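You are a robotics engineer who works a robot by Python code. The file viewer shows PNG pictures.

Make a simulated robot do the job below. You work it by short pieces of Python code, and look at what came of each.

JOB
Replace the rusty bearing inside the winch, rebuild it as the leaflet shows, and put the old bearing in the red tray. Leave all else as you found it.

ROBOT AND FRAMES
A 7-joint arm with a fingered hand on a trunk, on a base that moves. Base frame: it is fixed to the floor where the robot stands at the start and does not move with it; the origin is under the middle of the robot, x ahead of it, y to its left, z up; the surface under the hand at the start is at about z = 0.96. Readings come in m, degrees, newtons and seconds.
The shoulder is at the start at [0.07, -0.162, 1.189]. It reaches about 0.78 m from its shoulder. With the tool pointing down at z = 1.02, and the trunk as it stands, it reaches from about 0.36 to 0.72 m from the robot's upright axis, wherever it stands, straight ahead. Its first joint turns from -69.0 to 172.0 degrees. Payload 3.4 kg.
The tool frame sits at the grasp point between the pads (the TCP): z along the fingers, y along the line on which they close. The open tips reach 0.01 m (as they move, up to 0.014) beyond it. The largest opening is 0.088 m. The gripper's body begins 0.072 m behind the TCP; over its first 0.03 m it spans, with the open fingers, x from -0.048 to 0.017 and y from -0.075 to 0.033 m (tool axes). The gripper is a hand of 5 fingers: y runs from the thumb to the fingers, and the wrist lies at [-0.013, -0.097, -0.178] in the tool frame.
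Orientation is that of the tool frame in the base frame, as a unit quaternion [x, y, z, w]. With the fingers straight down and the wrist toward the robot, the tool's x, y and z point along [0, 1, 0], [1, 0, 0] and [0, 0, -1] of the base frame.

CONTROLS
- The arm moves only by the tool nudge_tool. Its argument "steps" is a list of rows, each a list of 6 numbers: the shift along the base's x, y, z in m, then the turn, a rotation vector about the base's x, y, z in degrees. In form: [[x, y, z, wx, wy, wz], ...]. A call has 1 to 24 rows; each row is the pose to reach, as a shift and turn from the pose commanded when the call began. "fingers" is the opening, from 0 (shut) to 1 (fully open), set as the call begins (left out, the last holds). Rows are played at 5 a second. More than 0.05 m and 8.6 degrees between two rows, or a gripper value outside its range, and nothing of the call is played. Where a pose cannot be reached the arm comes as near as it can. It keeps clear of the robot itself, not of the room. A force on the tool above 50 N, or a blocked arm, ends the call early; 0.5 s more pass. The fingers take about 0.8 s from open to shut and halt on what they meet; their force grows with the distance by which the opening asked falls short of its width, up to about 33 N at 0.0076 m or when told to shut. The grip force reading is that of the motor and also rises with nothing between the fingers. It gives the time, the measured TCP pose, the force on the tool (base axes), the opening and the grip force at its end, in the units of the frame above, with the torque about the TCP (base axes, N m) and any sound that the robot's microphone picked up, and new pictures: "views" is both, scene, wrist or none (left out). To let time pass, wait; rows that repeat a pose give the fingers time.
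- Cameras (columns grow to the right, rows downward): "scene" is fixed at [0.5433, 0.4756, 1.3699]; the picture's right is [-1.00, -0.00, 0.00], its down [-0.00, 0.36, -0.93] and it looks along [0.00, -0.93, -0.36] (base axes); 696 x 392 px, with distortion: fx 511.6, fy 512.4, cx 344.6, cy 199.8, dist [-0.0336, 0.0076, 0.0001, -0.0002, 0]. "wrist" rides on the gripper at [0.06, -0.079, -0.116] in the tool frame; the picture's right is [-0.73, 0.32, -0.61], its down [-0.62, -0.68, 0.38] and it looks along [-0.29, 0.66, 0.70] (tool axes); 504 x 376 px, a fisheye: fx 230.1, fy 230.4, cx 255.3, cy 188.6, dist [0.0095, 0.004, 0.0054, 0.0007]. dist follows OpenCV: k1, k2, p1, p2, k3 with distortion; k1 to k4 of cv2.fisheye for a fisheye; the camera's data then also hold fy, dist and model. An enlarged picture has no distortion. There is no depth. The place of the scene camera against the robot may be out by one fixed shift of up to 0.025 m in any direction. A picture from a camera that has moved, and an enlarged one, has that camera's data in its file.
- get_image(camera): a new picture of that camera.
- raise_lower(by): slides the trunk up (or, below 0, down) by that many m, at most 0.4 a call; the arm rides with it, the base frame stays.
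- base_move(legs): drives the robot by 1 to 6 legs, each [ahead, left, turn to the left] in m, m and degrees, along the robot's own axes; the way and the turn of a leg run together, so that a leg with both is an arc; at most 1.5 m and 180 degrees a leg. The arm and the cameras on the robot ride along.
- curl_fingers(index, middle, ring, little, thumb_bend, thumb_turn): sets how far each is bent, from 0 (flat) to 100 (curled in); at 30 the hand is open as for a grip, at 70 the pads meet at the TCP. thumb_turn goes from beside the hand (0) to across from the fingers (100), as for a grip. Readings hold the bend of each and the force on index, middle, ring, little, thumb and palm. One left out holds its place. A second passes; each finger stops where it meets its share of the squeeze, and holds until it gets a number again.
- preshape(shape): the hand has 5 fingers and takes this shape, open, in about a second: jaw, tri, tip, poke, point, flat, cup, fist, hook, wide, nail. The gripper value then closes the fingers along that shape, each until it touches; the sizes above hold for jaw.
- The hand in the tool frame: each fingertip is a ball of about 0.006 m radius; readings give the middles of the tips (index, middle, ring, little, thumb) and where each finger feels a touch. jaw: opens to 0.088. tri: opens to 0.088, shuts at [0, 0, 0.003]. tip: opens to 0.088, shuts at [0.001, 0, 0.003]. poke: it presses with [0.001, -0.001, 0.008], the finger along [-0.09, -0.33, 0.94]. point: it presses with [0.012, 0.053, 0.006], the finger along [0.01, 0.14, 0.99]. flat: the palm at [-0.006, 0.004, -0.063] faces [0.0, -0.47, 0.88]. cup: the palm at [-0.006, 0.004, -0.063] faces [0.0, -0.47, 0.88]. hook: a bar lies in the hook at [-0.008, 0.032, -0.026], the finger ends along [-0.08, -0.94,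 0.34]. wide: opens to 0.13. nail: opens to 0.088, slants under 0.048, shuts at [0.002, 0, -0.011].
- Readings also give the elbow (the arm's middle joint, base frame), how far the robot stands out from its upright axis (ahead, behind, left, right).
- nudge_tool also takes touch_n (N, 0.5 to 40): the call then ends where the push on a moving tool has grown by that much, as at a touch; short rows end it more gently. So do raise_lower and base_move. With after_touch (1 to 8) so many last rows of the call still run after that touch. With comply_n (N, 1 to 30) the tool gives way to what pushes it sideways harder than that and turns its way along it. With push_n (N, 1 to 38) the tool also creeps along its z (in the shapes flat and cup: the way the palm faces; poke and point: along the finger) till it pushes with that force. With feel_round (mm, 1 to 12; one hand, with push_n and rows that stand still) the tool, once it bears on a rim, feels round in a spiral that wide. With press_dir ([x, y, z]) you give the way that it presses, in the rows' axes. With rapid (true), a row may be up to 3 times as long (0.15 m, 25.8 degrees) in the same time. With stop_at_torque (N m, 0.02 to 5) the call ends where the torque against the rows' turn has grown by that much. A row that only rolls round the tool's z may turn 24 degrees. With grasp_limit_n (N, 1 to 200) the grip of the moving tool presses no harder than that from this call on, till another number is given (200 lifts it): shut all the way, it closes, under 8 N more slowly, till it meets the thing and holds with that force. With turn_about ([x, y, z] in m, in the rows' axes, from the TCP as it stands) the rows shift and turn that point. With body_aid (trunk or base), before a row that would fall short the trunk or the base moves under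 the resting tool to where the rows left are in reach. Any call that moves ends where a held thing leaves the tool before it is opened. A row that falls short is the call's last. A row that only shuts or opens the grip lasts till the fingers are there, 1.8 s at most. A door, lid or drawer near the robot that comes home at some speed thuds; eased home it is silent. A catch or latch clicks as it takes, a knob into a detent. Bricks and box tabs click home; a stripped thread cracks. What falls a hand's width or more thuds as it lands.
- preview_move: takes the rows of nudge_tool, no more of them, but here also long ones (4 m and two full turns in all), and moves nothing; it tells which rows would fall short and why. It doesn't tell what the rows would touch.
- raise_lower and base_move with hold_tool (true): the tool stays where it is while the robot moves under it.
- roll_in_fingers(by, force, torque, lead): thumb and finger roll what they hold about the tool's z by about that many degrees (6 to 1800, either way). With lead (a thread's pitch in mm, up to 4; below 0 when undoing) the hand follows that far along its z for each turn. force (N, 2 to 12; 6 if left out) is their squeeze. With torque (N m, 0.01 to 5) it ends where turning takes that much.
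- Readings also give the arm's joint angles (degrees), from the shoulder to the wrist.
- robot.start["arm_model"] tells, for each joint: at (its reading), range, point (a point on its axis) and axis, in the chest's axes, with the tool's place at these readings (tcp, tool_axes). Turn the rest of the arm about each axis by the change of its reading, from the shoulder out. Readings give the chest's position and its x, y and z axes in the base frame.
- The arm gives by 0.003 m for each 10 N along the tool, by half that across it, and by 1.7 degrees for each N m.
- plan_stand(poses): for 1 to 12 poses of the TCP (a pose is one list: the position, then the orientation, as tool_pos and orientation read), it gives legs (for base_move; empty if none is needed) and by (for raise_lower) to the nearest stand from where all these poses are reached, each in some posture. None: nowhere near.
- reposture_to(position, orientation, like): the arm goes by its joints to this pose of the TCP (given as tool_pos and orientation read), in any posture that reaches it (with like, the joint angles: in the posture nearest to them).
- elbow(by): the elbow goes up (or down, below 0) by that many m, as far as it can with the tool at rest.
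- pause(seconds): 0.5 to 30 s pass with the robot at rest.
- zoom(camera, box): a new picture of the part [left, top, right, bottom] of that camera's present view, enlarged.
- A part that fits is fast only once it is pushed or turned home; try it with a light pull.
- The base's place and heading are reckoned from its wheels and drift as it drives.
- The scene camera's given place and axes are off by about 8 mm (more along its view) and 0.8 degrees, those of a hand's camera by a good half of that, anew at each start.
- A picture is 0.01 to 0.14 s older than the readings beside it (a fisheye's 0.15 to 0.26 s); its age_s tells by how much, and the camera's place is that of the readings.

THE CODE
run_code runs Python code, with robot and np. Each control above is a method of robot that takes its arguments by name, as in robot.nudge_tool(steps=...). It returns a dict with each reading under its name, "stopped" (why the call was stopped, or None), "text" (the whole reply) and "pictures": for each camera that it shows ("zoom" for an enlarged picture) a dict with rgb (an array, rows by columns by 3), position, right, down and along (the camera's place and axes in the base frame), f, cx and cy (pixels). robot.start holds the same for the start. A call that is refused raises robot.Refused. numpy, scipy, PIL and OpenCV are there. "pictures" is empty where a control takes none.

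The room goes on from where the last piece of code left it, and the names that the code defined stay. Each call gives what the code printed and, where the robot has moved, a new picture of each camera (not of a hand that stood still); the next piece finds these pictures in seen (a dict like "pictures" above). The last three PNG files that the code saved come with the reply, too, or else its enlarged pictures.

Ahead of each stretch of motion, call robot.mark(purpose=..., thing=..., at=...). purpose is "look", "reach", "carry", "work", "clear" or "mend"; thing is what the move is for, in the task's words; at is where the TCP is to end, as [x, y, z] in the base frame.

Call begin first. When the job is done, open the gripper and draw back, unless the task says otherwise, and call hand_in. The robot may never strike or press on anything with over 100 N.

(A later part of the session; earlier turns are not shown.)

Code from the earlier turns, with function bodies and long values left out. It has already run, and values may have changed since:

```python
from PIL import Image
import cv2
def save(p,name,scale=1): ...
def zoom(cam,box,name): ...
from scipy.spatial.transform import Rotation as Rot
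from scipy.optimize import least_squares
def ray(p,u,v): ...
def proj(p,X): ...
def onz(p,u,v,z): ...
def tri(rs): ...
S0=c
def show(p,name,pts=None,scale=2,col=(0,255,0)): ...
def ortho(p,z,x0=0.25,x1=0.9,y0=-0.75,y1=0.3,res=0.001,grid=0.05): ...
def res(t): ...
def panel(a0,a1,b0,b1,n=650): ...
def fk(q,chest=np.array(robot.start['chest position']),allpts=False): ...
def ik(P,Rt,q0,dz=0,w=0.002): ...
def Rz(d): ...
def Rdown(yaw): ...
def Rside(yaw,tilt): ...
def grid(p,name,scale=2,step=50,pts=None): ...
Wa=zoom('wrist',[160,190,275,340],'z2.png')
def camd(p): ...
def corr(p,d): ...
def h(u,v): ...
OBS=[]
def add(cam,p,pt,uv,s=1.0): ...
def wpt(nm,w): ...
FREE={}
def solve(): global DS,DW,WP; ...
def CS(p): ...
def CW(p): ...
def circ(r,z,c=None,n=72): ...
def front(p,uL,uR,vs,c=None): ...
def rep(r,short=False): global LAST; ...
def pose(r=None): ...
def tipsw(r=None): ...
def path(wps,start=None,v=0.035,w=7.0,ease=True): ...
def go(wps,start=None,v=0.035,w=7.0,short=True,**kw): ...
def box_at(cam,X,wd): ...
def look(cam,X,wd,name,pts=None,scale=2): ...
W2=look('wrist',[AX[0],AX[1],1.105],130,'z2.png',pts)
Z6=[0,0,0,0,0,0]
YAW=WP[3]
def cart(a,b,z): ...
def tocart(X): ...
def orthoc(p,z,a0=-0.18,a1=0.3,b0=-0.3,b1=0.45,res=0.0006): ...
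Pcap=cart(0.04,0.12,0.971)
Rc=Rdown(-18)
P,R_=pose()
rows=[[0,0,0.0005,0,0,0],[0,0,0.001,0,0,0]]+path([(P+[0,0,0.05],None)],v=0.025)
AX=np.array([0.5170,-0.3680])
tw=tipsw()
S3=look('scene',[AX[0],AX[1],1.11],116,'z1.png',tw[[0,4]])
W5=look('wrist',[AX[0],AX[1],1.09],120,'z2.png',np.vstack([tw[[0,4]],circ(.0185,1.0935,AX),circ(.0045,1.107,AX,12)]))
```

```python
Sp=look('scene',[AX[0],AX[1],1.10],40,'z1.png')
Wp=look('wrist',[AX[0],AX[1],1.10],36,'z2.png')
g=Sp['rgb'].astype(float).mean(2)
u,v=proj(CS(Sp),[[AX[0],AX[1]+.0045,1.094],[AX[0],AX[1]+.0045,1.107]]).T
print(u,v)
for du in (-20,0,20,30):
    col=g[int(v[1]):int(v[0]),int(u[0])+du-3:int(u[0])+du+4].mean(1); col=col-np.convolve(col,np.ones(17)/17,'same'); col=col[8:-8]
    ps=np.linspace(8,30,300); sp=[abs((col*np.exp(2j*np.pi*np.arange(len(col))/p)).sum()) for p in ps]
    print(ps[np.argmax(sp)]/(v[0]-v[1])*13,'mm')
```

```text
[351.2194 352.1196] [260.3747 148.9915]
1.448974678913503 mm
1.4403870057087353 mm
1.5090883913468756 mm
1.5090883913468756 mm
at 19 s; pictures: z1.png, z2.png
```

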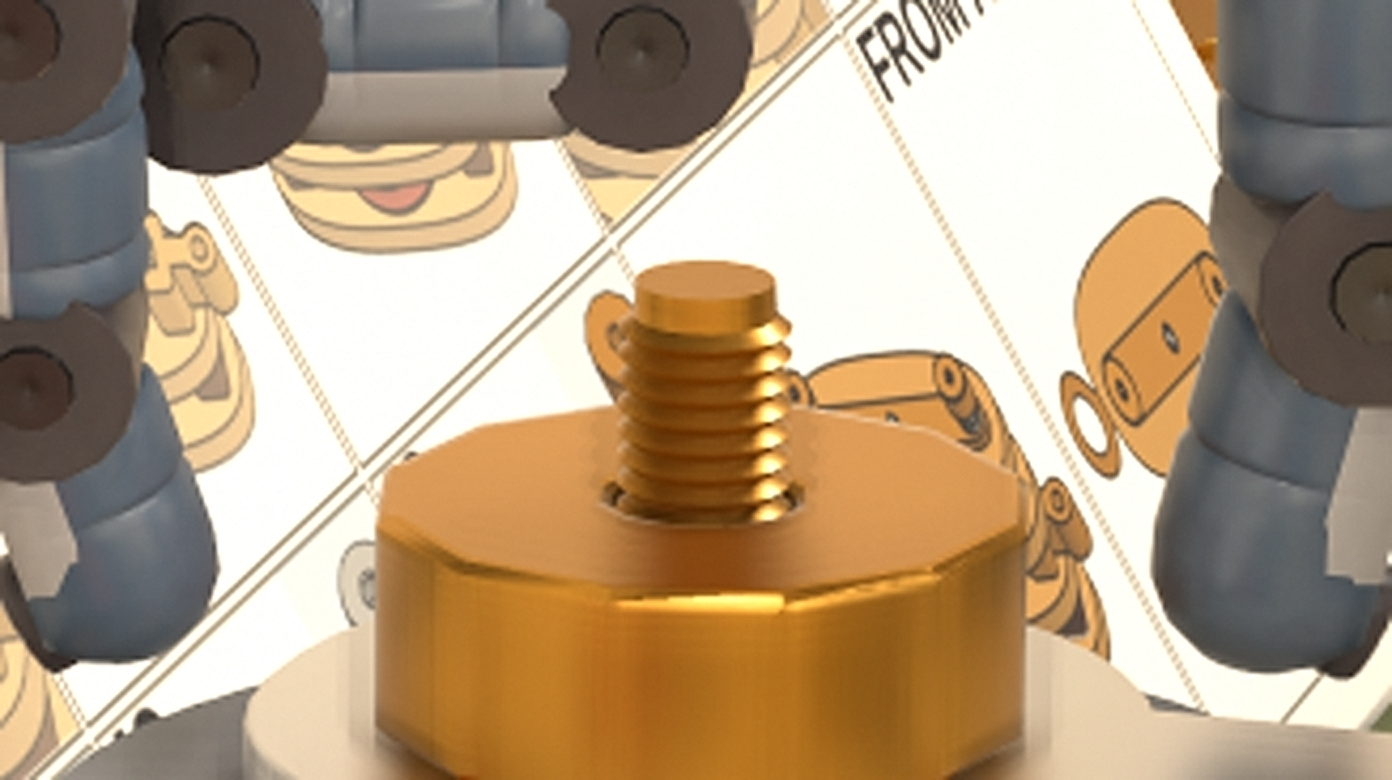

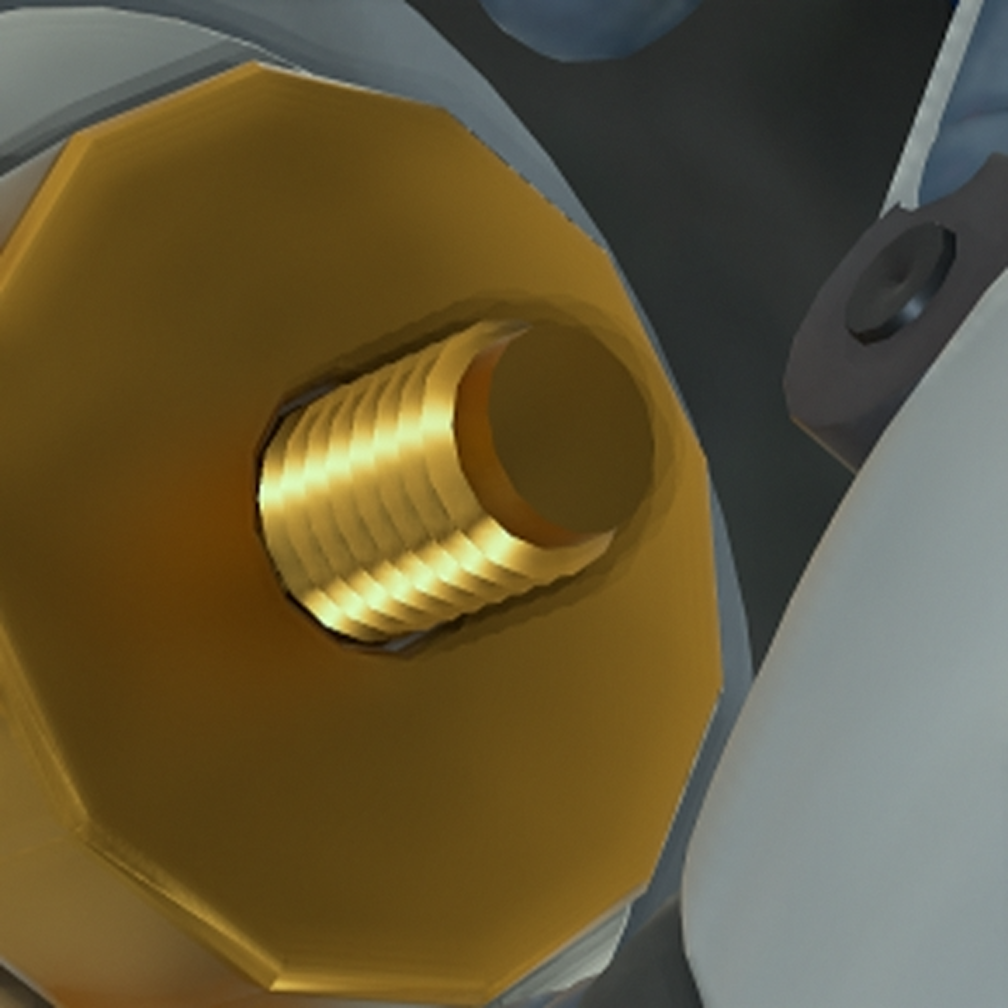

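```python
robot.mark(purpose='work',thing='brass nut of the winch',at=[AX[0],AX[1],1.0935])
NUT_SEAT=pose()[0].copy()
r=rep(robot.roll_in_fingers(by=-360,force=8,lead=-1.5))
Sp=look('scene',[AX[0],AX[1],1.095],60,'z1.png')
Wp=look('wrist',[AX[0],AX[1],1.09],120,'z2.png')
```

```text
time: 70.4
tool_pos: [0.5174, -0.3681, 1.0951]
orientation: [0.707, 0.707, 0.001, 0.0]
ft_force: [0.4, 0.1, 0.1]
mean force: [0.24, 0.18, -0.26]
torque: [0.03, -0.02, -0.02]
gripper_width: 0.0409
gripper_force: 0.0
shape: tip
bend: [50.0, 93.0, 95.0, 96.0, 51.0, 100.0]
finger forces: [0.1, 0.0, 0.0, 0.1, 0.0, 0.1]
fingertips: [[0.0001, 0.0268, 0.0037], [-0.0071, -0.003, -0.0404], [-0.0215, -0.0058, -0.047], [-0.0302, -0.0078, -0.0523], [-0.0007, -0.0272, 0.003]]
joint angles: [112.7, 74.8, -121.7, 100.2, 74.6, -46.5, 32.7]
elbow: [0.1728, -0.4535, 1.318]
trunk travel left (down, up): [-0.779, 0.161]
robot x, y, heading: [0.0006, -0.0028, -0.2]
stands out: [0.561, 0.261, 0.261, 0.522]
chest position: [0.0004, -0.0038, 1.2927]
chest axes: [[1.0, 0.0, -0.0005], [0.0, 1.0, 0.0024], [0.0005, -0.0024, 1.0]]
fingers rolled: -360.0
strokes: 5
at 70 s; pictures: scene, wrist, z1.png, z2.png
```

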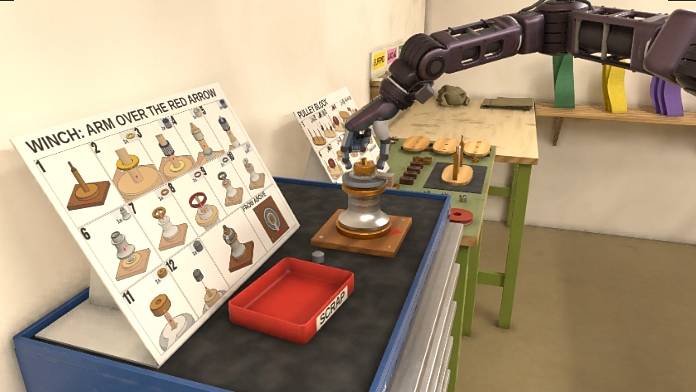

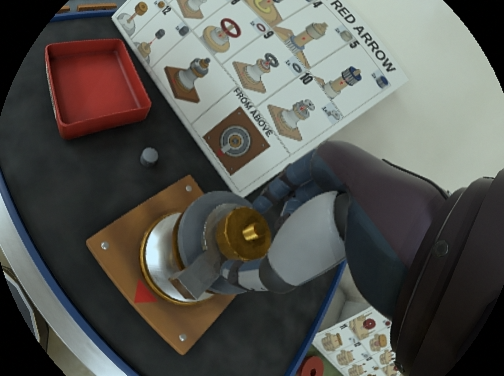

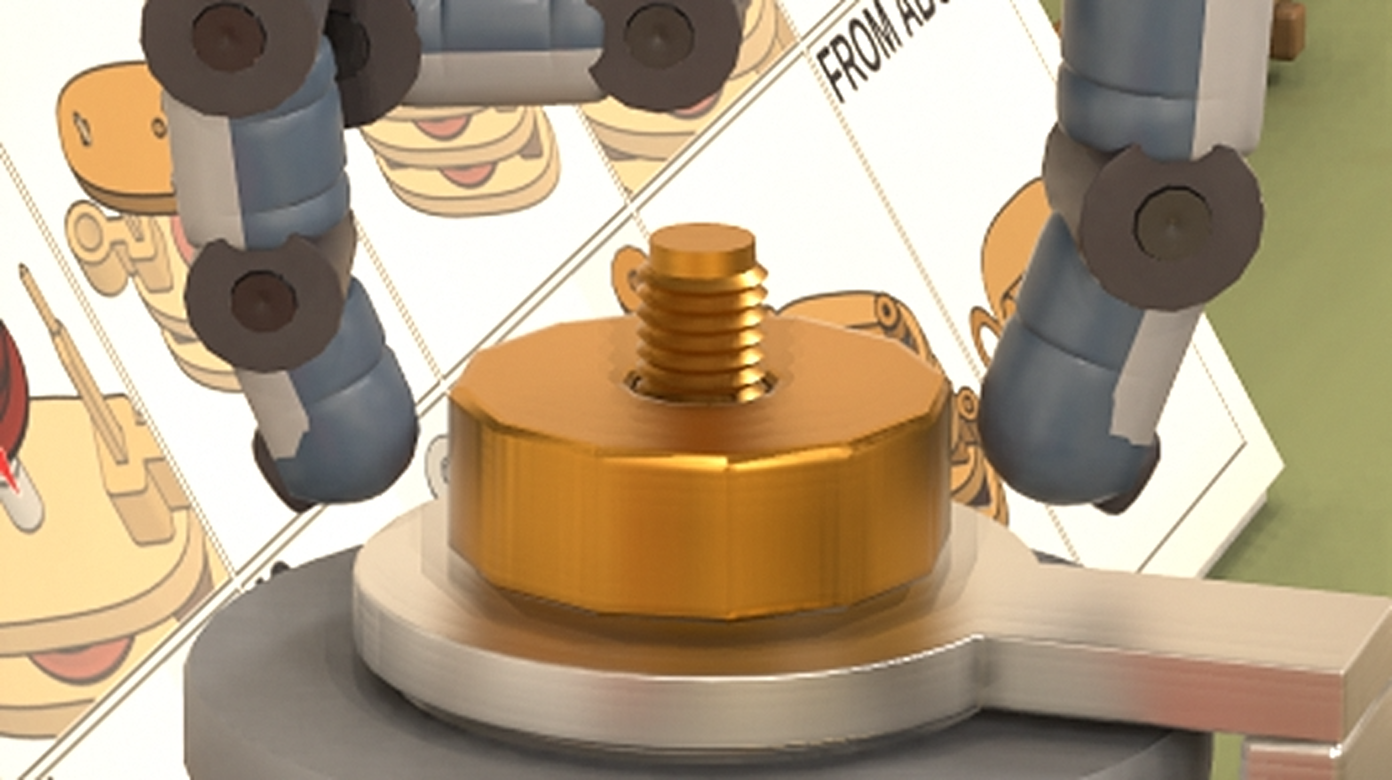

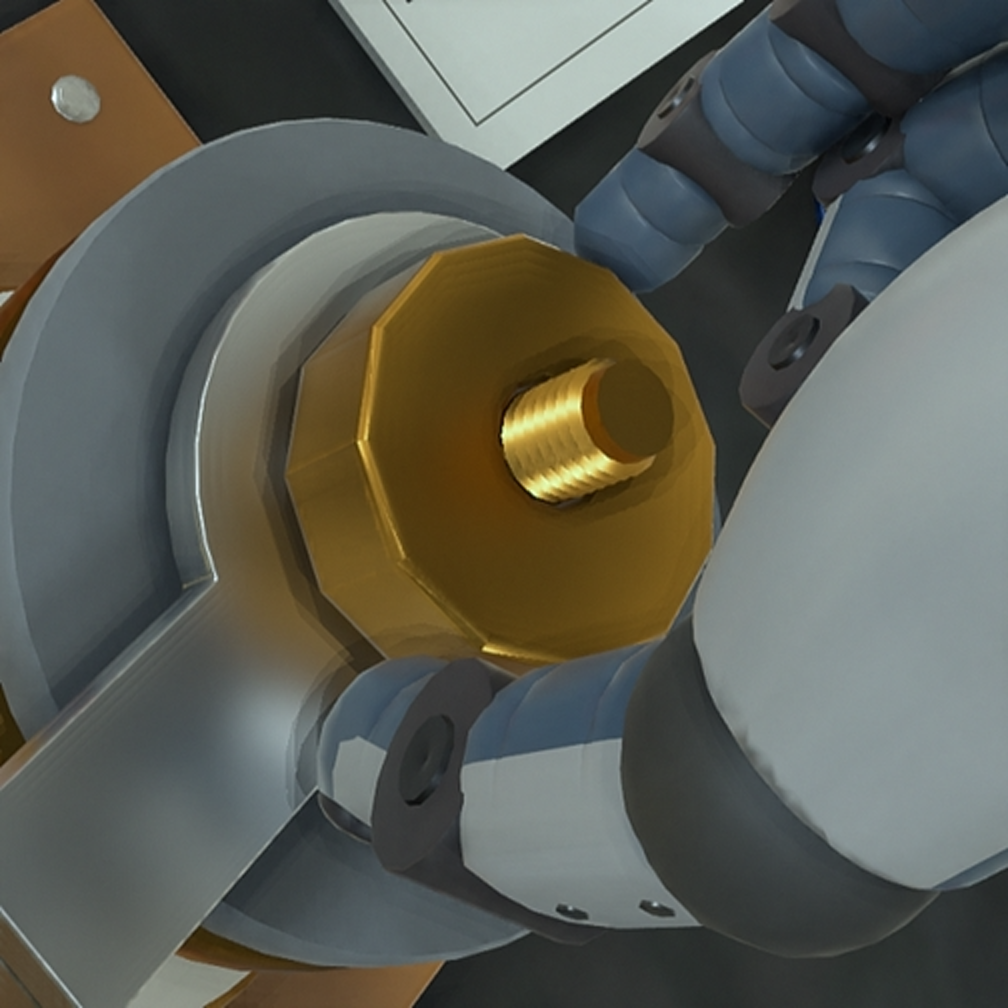

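```python
import time
t0=time.time()
print('nut',front(Sp,449,950,[458,618]))
r=rep(robot.roll_in_fingers(by=-1080,force=6,lead=-1.5))
print(time.time()-t0)
Sp=look('scene',[AX[0],AX[1],1.095],60,'z1.png')
```

```text
nut ('dia 0.0377', array([ 0.5167, -0.3698]), [np.float64(1.095), np.float64(1.0827)])
time: 132.2
tool_pos: [0.5165, -0.3658, 1.1054]
orientation: [0.262, 0.965, 0.002, -0.007]
ft_force: [0.7, -0.2, 0.7]
torque: [0.04, 0.01, -0.04]
gripper_width: 0.0258
gripper_force: 2.5
shape: tip
bend: [60.0, 97.0, 99.0, 100.0, 57.0, 100.0]
finger forces: [1.2, 0.0, 0.1, 0.0, 0.3, 0.0]
fingertips: [[0.0, 0.0164, 0.0032], [-0.0072, -0.003, -0.0452], [-0.0209, -0.0049, -0.051], [-0.0301, -0.006, -0.0564], [-0.0002, -0.017, 0.0021]]
touch: [[-0.0015, 0.0175, 0.0093], -, -, -, [-0.0055, -0.0181, 0.0094]]
joint angles: [97.8, 66.5, -104.1, 68.8, 129.2, -67.4, -66.1]
elbow: [0.2162, -0.4323, 1.3057]
trunk travel left (down, up): [-0.779, 0.161]
robot x, y, heading: [0.0006, -0.0028, -0.2]
stands out: [0.572, 0.261, 0.261, 0.514]
chest position: [0.0007, -0.0037, 1.2927]
chest axes: [[1.0, 0.0, -0.0007], [0.0, 1.0, 0.0023], [0.0007, -0.0023, 1.0]]
fingers rolled: -540.0
strokes: 6
stopped: it has come off its thread and is still held
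50.611106157302856
at 132 s; pictures: scene, wrist, z1.png
```

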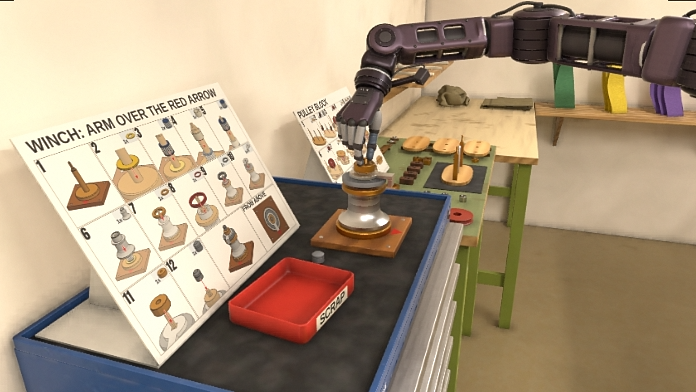

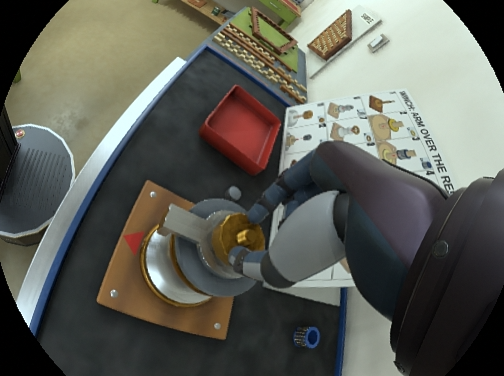

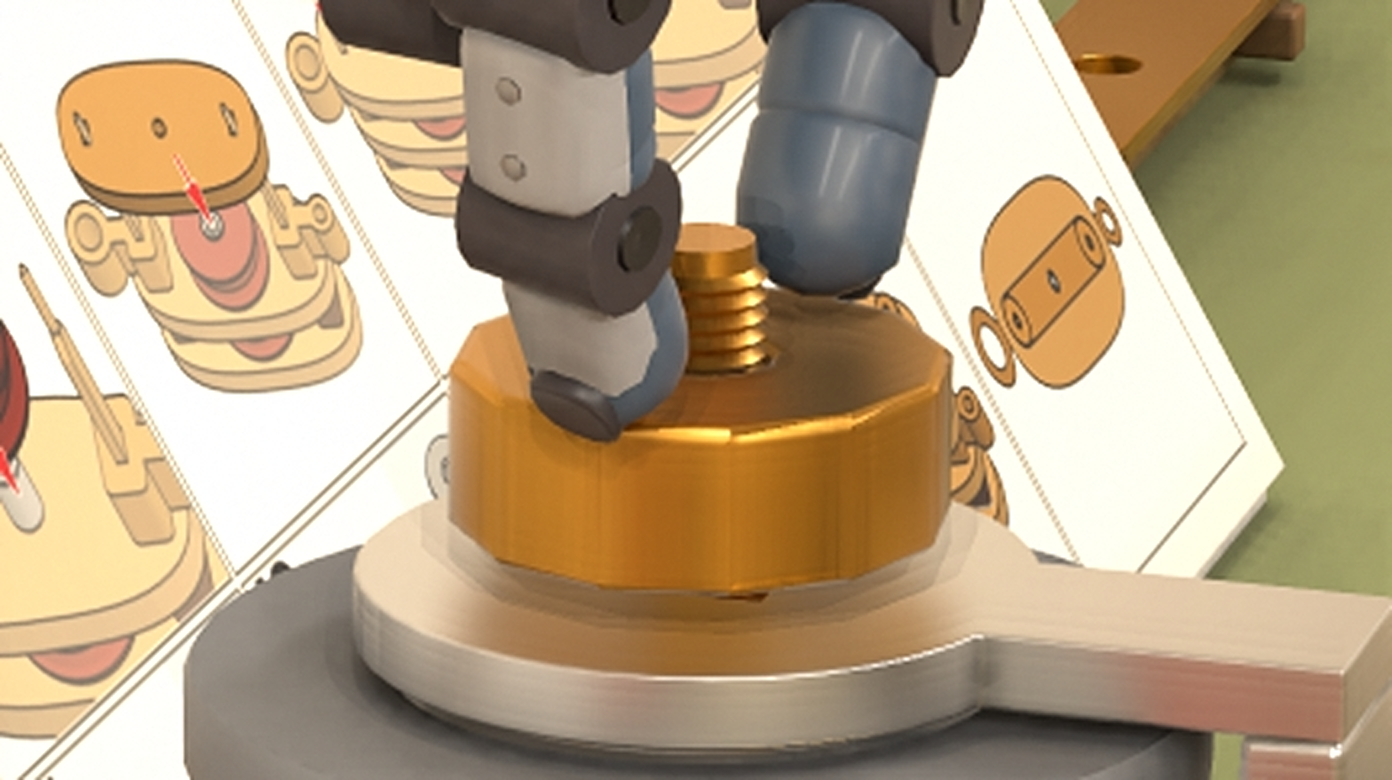

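```python
print('nut',front(Sp,449,950,[431,592]))
Wb=look('wrist',[0.70,-0.49,0.975],70,'z1.png')
Wb2=zoom('wrist',[230,240,370,376],'z2.png'); grid(CW(Wb2),'z2.png')
def yawof(R_): return np.degrees(np.arctan2(R_[1,1],R_[0,1]))
print(yawof(pose()[1]))
rows=path([([AX[0],AX[1],1.093],Rdown(-60))],w=8)
print(robot.preview_move(steps=rows)['text'])
rows=path([([AX[0],AX[1],1.093],Rdown(-75))],w=8)
print(robot.preview_move(steps=rows)['text'])
```

```text
nut ('dia 0.0376', array([ 0.5168, -0.3698]), [np.float64(1.097), np.float64(1.0847)])
59.62034556894548
every row is in reach
fingertips at the last pose, as now bent (base frame): [[0.524, -0.383, 1.09], [0.509, -0.369, 1.138], [0.496, -0.375, 1.144], [0.487, -0.378, 1.149], [0.508, -0.354, 1.091]]
every row is in reach
fingertips at the last pose, as now bent (base frame): [[0.52, -0.384, 1.09], [0.509, -0.368, 1.138], [0.495, -0.369, 1.144], [0.486, -0.371, 1.149], [0.512, -0.352, 1.091]]
at 132 s; pictures: scene, wrist, z1.png, z2.png
```

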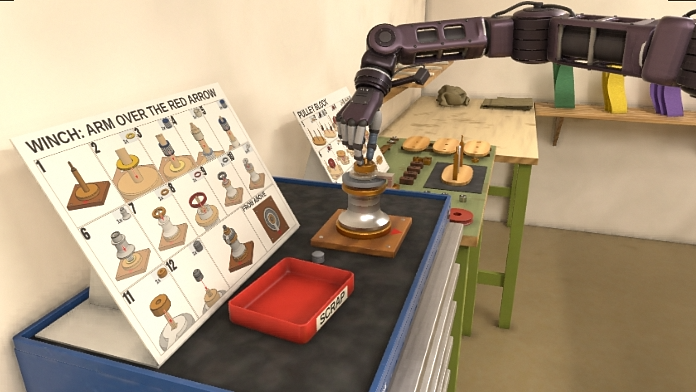

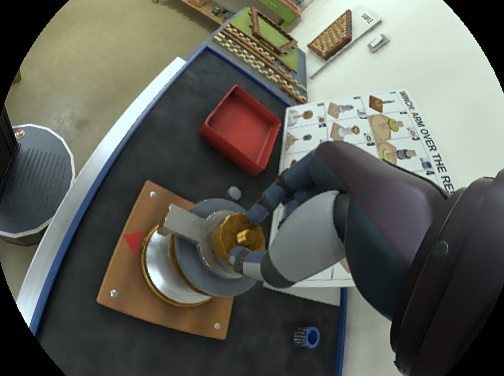

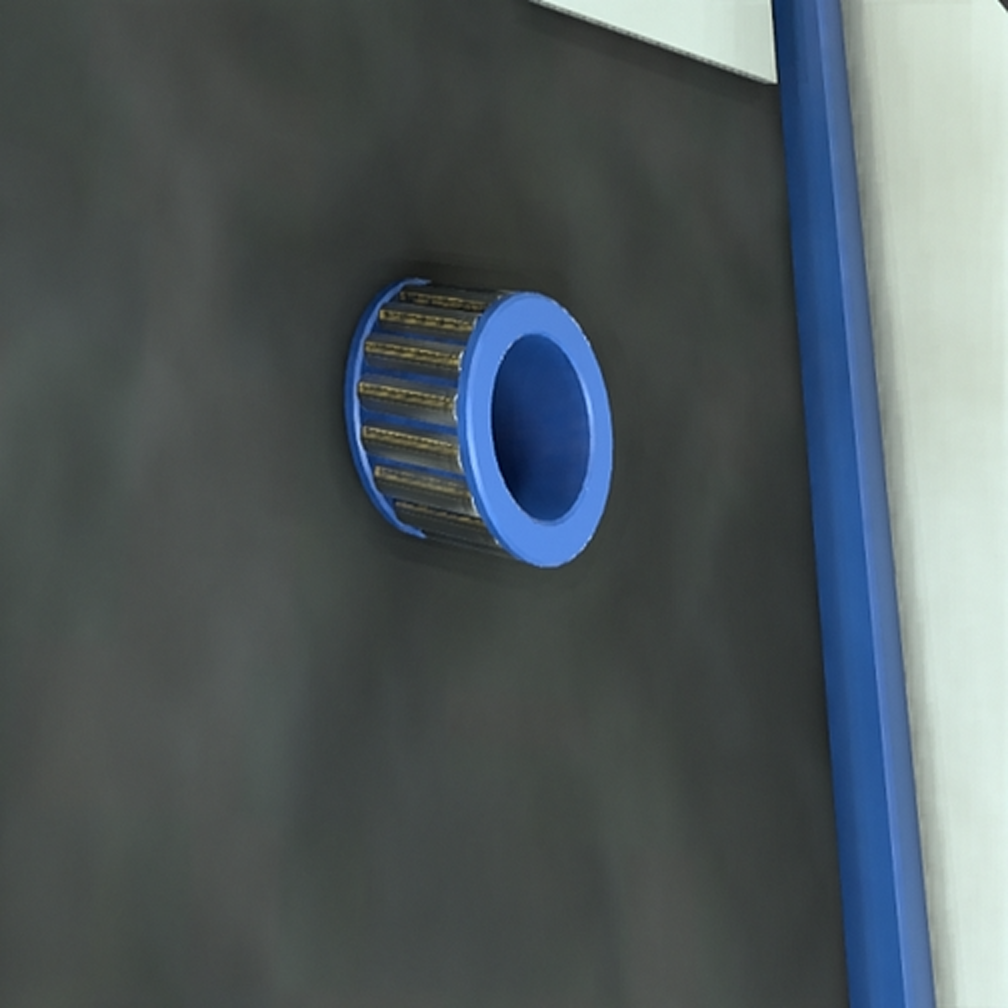

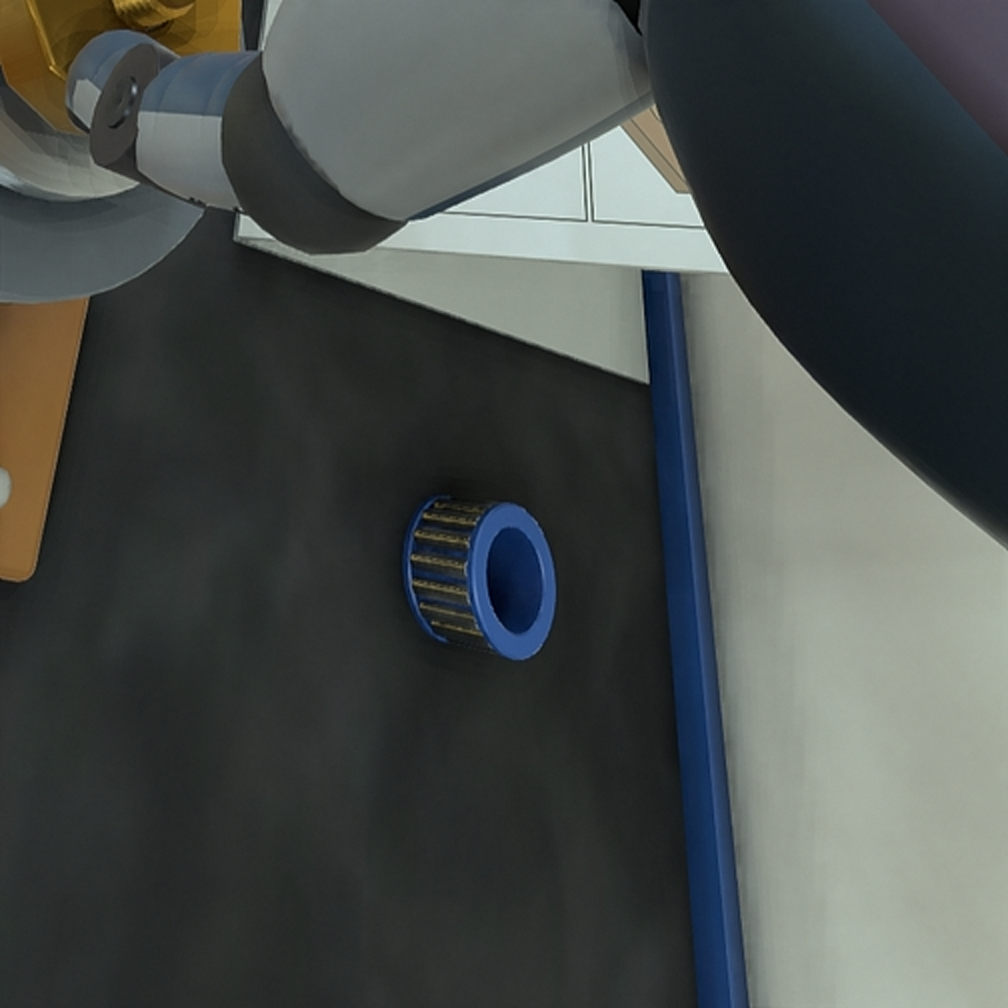

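```python
W6=zoom('wrist',[90,175,260,345],'z1.png'); grid(CW(W6),'z1.png',pts=[wpt(n,WP) for n in ('A','B','C','D','tip','ar1','ar2')])
print(proj(CW(W6),[wpt(n,WP) for n in ('A','B','C','D','tip','ar1','ar2')])*2)
print([ (onz(CW(Wb),*h(540,428),z), tocart(onz(CW(Wb),*h(540,428),z))) for z in (0.985,0.988)])
```

```text
[[902.8208 271.1155]
 [535.0943 107.0275]
 [263.6045 620.5425]
 [802.7214 720.1017]
 [363.84   303.6578]
 [484.1439 274.2145]
 [422.0537 397.5183]]
[(array([ 0.7074, -0.4917,  0.985 ]), array([ 0.22 , -0.056,  0.985])), (array([ 0.7039, -0.4905,  0.988 ]), array([ 0.2163, -0.0561,  0.988 ]))]
at 132 s; pictures: z1.png
```

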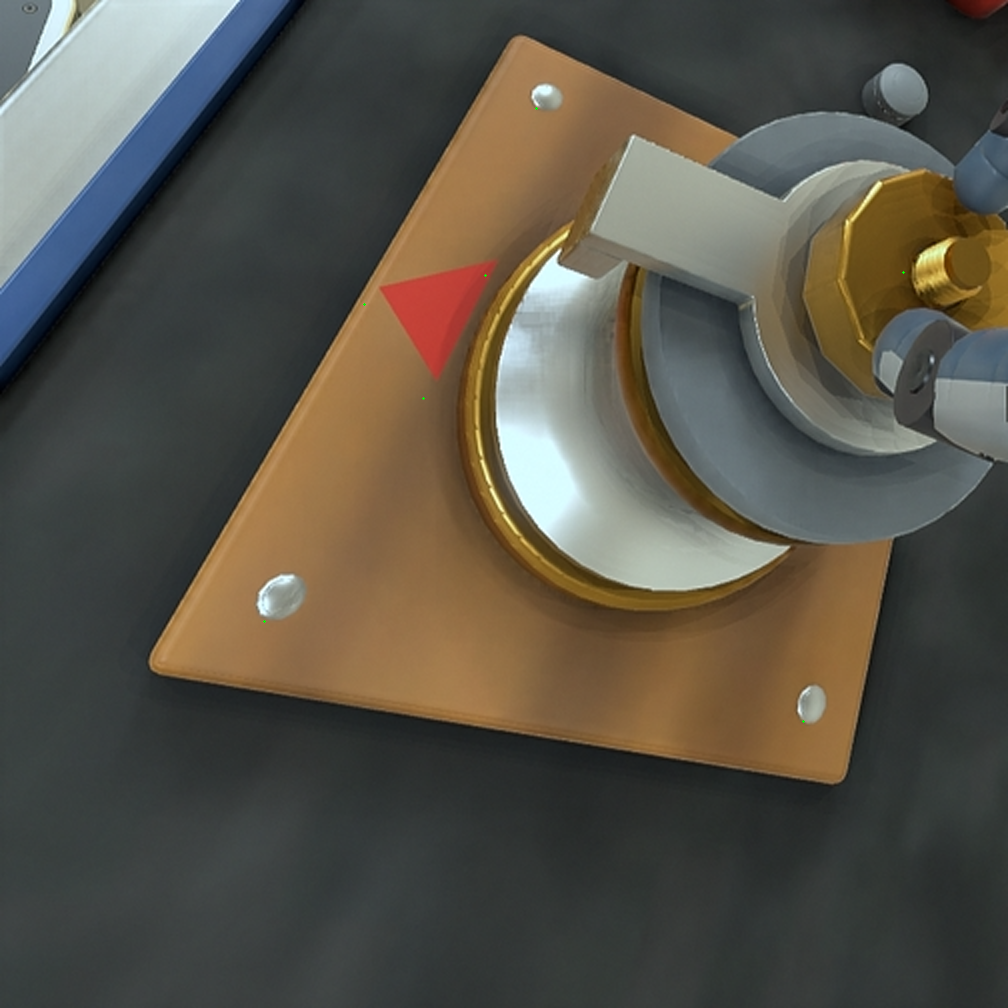

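```python
def state_of_pic(p):  # nominal tool pose from a wrist picture's camera data
    p0=robot.start['pictures']['wrist']; P0,R0_=pose(robot.start)
    M0=np.stack([p0['right'],p0['down'],p0['along']],1); M=np.stack([p['right'],p['down'],p['along']],1)
    Rc_=R0_.T@M0; Rt=M@Rc_.T
    return np.array(p['position'])-Rt@np.array([0.06,-0.079,-0.116]),Rt
STATES={0:state_of_pic(Wa)[0],1:state_of_pic(W2)[0],2:state_of_pic(W5)[0],3:state_of_pic(W6)[0]}
O2=[]
def add2(cam,p,pt,uv,s,k): O2.append((cam,camd(p),pt,np.array(uv,float),s,k))
for cam,p,pt,uv,s in OBS:
    if cam=='w': k=0 if np.allclose(p['position'],Wa['position']) else 1
    else: k=None if isinstance(pt,str) else (0 if pt[1]>-0.3 else 1)
    O2.append((cam,p,pt,uv,s,k))
for nm,uv in [('B',(546.5,97)),('C',(281,596)),('D',(811.5,704)),('tip',(379,288)),('ar1',(497,261)),('ar2',(436,380))]: add2('w',W6,nm,h(*uv),1.0,3)
add2('w',W6,'armc',h(634,136),1.5,3); add2('w',W6,'armd',h(591,233),1.5,3)
FREE['stud']=np.array([.517,-.368,1.107])
add2('w',W6,'stud',h(969,263),1.5,3); add2('w',W5,'stud',h(612,410),1.5,2); add2('s',Sp,'stud',h(703,239),1.5,None)
add2('w',W5,'A',h(47,99),1.5,2)
FREE['armn']=np.array([.5,-.35,1.08]); add2('w',W5,'armn',h(190,581),1.5,2); add2('w',W2,'armn',h(238,595),1.5,1); add2('s',Sp,'armn',h(980,637),2,None); add2('w',W6,'armn',h(781,200),2,3)
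tw2=np.array([[0.5483,-0.3672,1.0889],[0.4837,-0.3671,1.0885]])
add2('s',S3,tw2[0],h(470,519),2,2); add2('s',S3,tw2[1],h(915,519),2,2); add2('w',W5,tw2[0],h(615,184),3,2)
def solve2():
    global DS,DW,WP,ERR
    names=list(FREE); ks=list(STATES); n0=20+3*len(names)
    def r(x):
        ds,dw,w=x[:6],x[6:12],x[12:20]; out=[]; E={k:x[n0+6*i:n0+6*i+6] for i,k in enumerate(ks)}
        for cam,p,pt,uv,s,k in O2:
            named=isinstance(pt,str)
            X=(x[20+3*names.index(pt):23+3*names.index(pt)] if pt in FREE else wpt(pt,w)) if named else pt
            if cam=='w' and named: X=STATES[k]+Rot.from_rotvec(-E[k][3:]).apply(X-STATES[k]-E[k][:3])
            if cam=='s' and not named: X=STATES[k]+E[k][:3]+Rot.from_rotvec(E[k][3:]).apply(X-STATES[k])
            out+=list((proj(corr(p,ds if cam=='s' else dw),X)[0]-uv)/s)
        out+=list(ds[:3]/0.012)+list(ds[3:]/np.radians(0.6))+list(dw[:3]/0.004)+list(dw[3:]/np.radians(0.4))
        for k in ks: out+=list(E[k][:3]/0.0008)+list(E[k][3:]/np.radians(0.25))
        out+=list((x[20+3*names.index('stud'):22+3*names.index('stud')]-w[:2])/0.0004)
        return np.array(out)
    x0=np.r_[DS,DW,WP,np.array([FREE[n] for n in names]).ravel(),np.zeros(6*len(ks))]
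    s=least_squares(r,x0,x_scale='jac',loss='soft_l1',f_scale=2)
    DS,DW,WP=s.x[:6],s.x[6:12],s.x[12:20]
    for i,n in enumerate(names): FREE[n]=s.x[20+3*i:23+3*i]
    ERR={k:np.r_[s.x[n0+6*i:n0+6*i+3]*1000,np.degrees(s.x[n0+6*i+3:n0+6*i+6])].round(2) for i,k in enumerate(ks)}
    sd=np.sqrt(np.diag(np.linalg.inv(s.jac.T@s.jac)))
    print('DS',DS[:3],np.degrees(DS[3:]),'\nDW',DW[:3],np.degrees(DW[3:]),'\nWP',WP,'\nsd',sd[12:16]); print('res',s.fun[:2*len(O2)].round(1)); print(ERR); print(FREE)
solve2()
print(STATES)
```

```text
DS [-0.0046  0.0125  0.008 ] [0.1169 0.0568 0.3123] 
DW [ 0.0025 -0.0009  0.003 ] [-0.045   0.1084  0.1002] 
WP [  0.5167  -0.367    0.9761 -18.1964   0.0593   0.0715   0.0519   0.0146] 
sd [0.0006 0.0007 0.0011 0.2847]
res [ 0.  -0.4  0.7 -1.2  0.4 -1.3  0.  -0.9 -0.2  1.7 -0.3  0.7  0.3  0.3  0.8  0.1  0.6 -0.2 -0.5 -0.  -0.8  0.2  0.6  0.3 -0.4 -0.7 -1.   1.3  1.
  0.2  0.6  2.3  1.7 -1.4 -0.3  0.2 -0.1 -0.1  0.3  0.3 -0.1 -0.2 -0.3  0.2  0.2 -0.3 -0.3  1.6 -1.9 -0.3 -1.4 -1.   0.3 -2.3  0.5 -3.   0.9 -0.6
  0.  -0.   0.   0.   0.1 -0.2  0.1 -0.   0.  -0.2 -0.2 -0.2 -0.2 -0.1  0.3  0.2  0.2  0.2  0.1  0.2 -0.3 -0.1  0.1 -0.  -0.1 -0.   0.2  0.1 -0.5
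 -0.  -0.3 -0.  -0.1 -0.2  0.6 -0.1 -0.   0.3 -0.5 -0.4 -1.5  1.3  0.6 -1.  -0.6 -0.6  0.5  0.5  2.5  1.1  2.3  1.2 -1.3  1.1]
{0: array([ 0.07, -0.44, -0.24, -0.16, -0.03, -0.13]), 1: array([ 0.49,  0.9 , -0.17,  0.09, -0.16, -0.07]), 2: array([0.01, 0.16, 1.26, 0.18, 0.01, 0.22]), 3: array([-0.61, -0.53, -0.56, -0.07, -0.05,  0.03])}
{'capt': array([ 0.5167, -0.3673,  1.1133]), 'armc': array([ 0.4708, -0.343 ,  1.0807]), 'armd': array([ 0.4655, -0.3595,  1.0809]), 'stud': array([ 0.5166, -0.3669,  1.1065]), 'armn': array([ 0.4968, -0.3513,  1.0811])}
{0: array([ 0.466 , -0.2876,  1.1347]), 1: array([ 0.5145, -0.3665,  1.1302]), 2: array([ 0.5191, -0.3681,  1.0909]), 3: array([ 0.5159, -0.3652,  1.1074])}
at 132 s; pictures: none, as the robot has not moved
```

```python
AX=np.array([0.5168,-0.3673]); YAW=WP[3]
CMD=pose()
def mv(wps,v=0.035,w=7.0,pre=0,post=0,short=True,**kw):
    """move from the tracked commanded pose"""
    global CMD
    rows=[Z6]*pre+path(wps,CMD,v,w); rows+= [rows[-1]]*post
    r=rep(robot.nudge_tool(steps=rows,**kw),short)
    if r['stopped']: CMD=pose()
    else: CMD=(CMD[0]+np.array(rows[-1][:3]),Rot.from_rotvec(np.radians(rows[-1][3:])).as_matrix()@CMD[1])
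    if 'heard' in r: print('HEARD',r['heard'])
    return r
def rows_run(rows,short=True,**kw):
    global CMD
    r=rep(robot.nudge_tool(steps=[[float(x) for x in q] for q in rows],**kw),short)
    if r['stopped']: CMD=pose()
    else: CMD=(CMD[0]+np.array(rows[-1][:3]),Rot.from_rotvec(np.radians(rows[-1][3:])).as_matrix()@CMD[1])
    if 'heard' in r: print('HEARD',r['heard'])
    return r
def grip(n,rows=1,short=False): return rows_run([Z6]*rows,short,fingers=0.0,grasp_limit_n=n)
robot.mark(purpose='mend',thing='brass nut of the winch',at=[AX[0],AX[1],1.0935])
mv([([AX[0],AX[1],1.107],Rdown(30)),([AX[0],AX[1],1.0935],Rdown(-60))],w=8,fingers=0.56)
robot.mark(purpose='work',thing='brass nut of the winch',at=[AX[0],AX[1],1.094])
grip(9)
Sp=look('scene',[AX[0],AX[1],1.095],60,'z1.png')
```

```text
t 135.8 pos [0.517, -0.3677, 1.0939] F [0.4, -0.1, -0.1] T [0.02, 0.0, -0.01] w 0.048 ff [0.1, 0.1, 0.0, 0.1, 0.1, 0.1] stop None
time: 137.5
tool_pos: [0.5173, -0.3673, 1.0935]
orientation: [0.966, 0.259, 0.0, 0.0]
ft_force: [0.6, 0.9, 0.2]
mean force: [-0.1, -0.02, 0.07]
torque: [-0.06, -0.03, -0.01]
gripper_width: 0.0324
gripper_force: 8.7
shape: tip
bend: [56.0, 97.0, 99.0, 100.0, 54.0, 100.0]
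finger forces: [7.7, 0.0, 0.0, 0.0, 7.9, 0.1]
fingertips: [[-0.0008, 0.0206, 0.0027], [-0.0068, -0.0032, -0.0448], [-0.0214, -0.0063, -0.0522], [-0.03, -0.0064, -0.0553], [0.0, -0.0233, 0.0013]]
touch: [[0.0003, 0.0184, 0.0035], -, -, -, [-0.0009, -0.0186, 0.0024]]
joint angles: [111.8, 59.9, -124.1, 101.5, 60.6, -81.0, 105.8]
elbow: [0.2417, -0.418, 1.3431]
joints allow a turn about the tool's z of: [30.0, -140.0]
trunk travel left (down, up): [-0.779, 0.161]
robot x, y, heading: [0.0006, -0.0028, -0.2]
stands out: [0.549, 0.261, 0.261, 0.493]
chest position: [0.0013, -0.0034, 1.2931]
chest axes: [[1.0, 0.0001, -0.0008], [-0.0001, 1.0, 0.0021], [0.0008, -0.0021, 1.0]]
at 138 s; pictures: scene, wrist, z1.png
```

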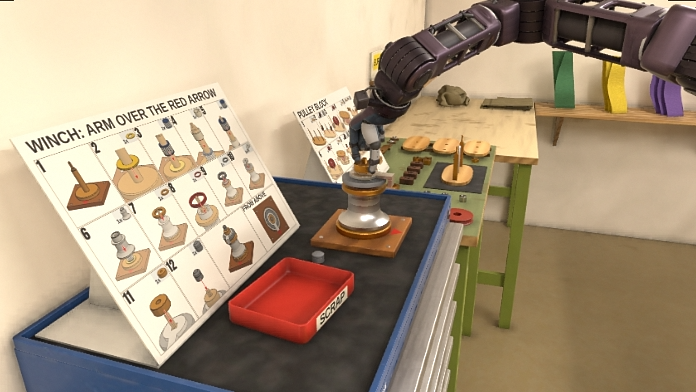

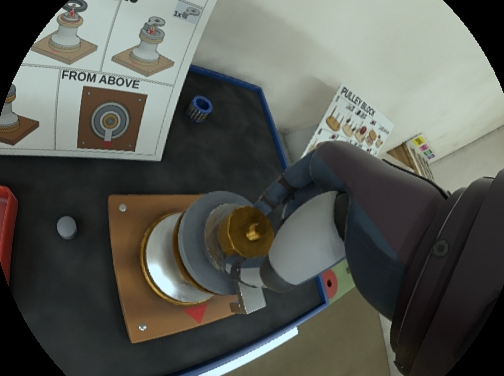

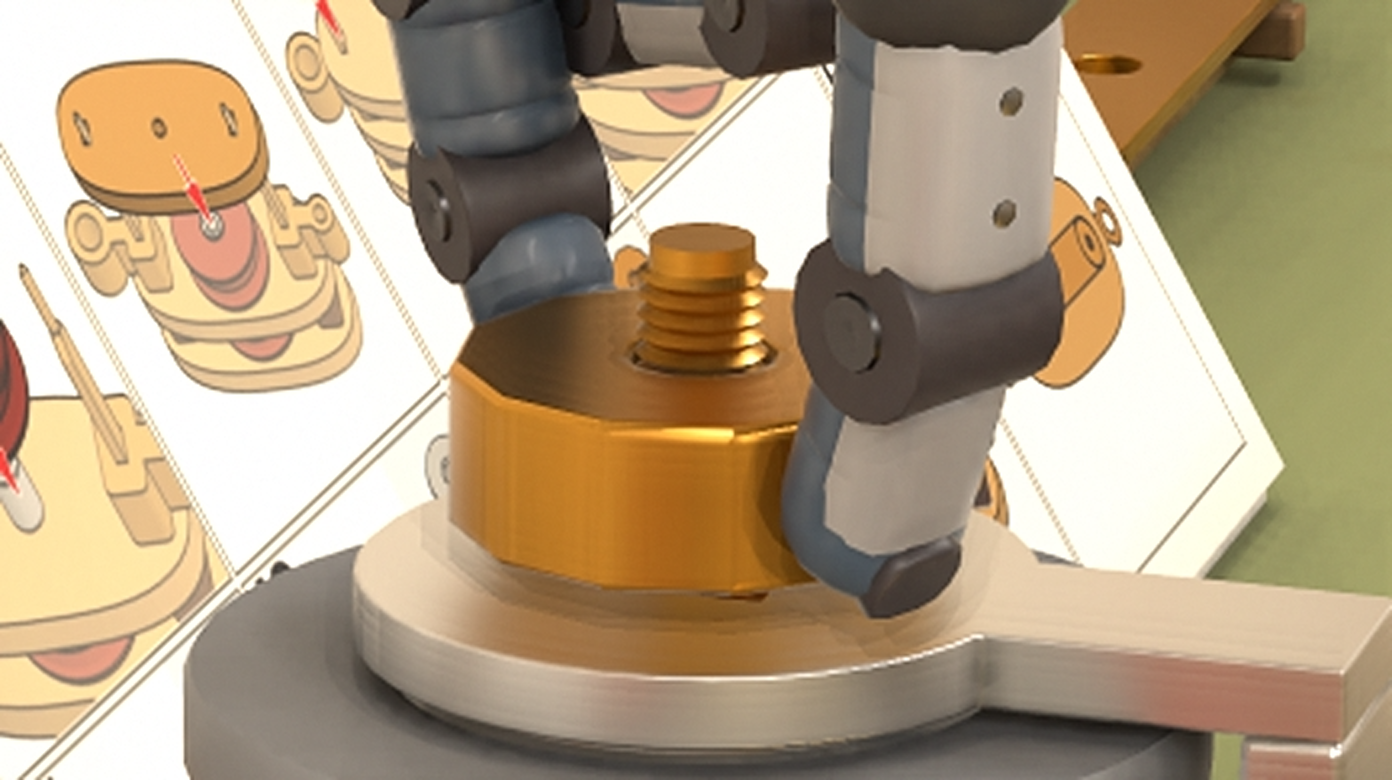

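```python
def turn_rows(ang,dz=0,step=15):
    n=int(np.ceil(abs(ang)/step)); s=np.sign(ang)
    d=np.r_[0.5,np.ones(n-1),0.5]; a=np.cumsum(d)/d.sum()*abs(ang)
    return [[0,0,0,0,0,s*x] for x in a]
Wb3=look('wrist',[0.705,-0.49,0.975],60,'z2.png')
rows=turn_rows(120)
rows+= [[0,0,0.002,0,0,120]]*3
r=rows_run(rows,False)
Sp=look('scene',[AX[0],AX[1],1.095],60,'z1.png')
```

```text
time: 140.1
tool_pos: [0.517, -0.3678, 1.0955]
orientation: [0.26, 0.966, 0.002, 0.0]
ft_force: [1.5, 1.7, -1.1]
mean force: [1.85, 0.76, -0.9]
torque: [0.01, 0.02, -0.06]
gripper_width: 0.0304
gripper_force: 9.0
shape: tip
bend: [55.0, 100.0, 100.0, 100.0, 56.0, 100.0]
finger forces: [9.4, 0.0, 0.0, 0.0, 7.4, 0.0]
fingertips: [[0.0008, 0.0217, 0.0028], [-0.0074, -0.0018, -0.0484], [-0.021, -0.0049, -0.055], [-0.0306, -0.0047, -0.0589], [-0.0004, -0.0216, 0.0035]]
touch: [[0.0012, 0.0191, 0.0031], -, -, -, [-0.0019, -0.0175, 0.0032]]
joint angles: [101.2, 66.2, -111.5, 69.0, 133.1, -64.2, -69.3]
elbow: [0.2181, -0.4331, 1.3113]
joints allow a turn about the tool's z of: [150.0, -20.0]
trunk travel left (down, up): [-0.779, 0.161]
robot x, y, heading: [0.0006, -0.0028, -0.2]
stands out: [0.572, 0.261, 0.261, 0.516]
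chest position: [0.0008, -0.0035, 1.2903]
chest axes: [[1.0, 0.0001, -0.0013], [-0.0001, 1.0, 0.0023], [0.0013, -0.0023, 1.0]]
at 140 s; pictures: scene, wrist, z2.png, z1.png
```

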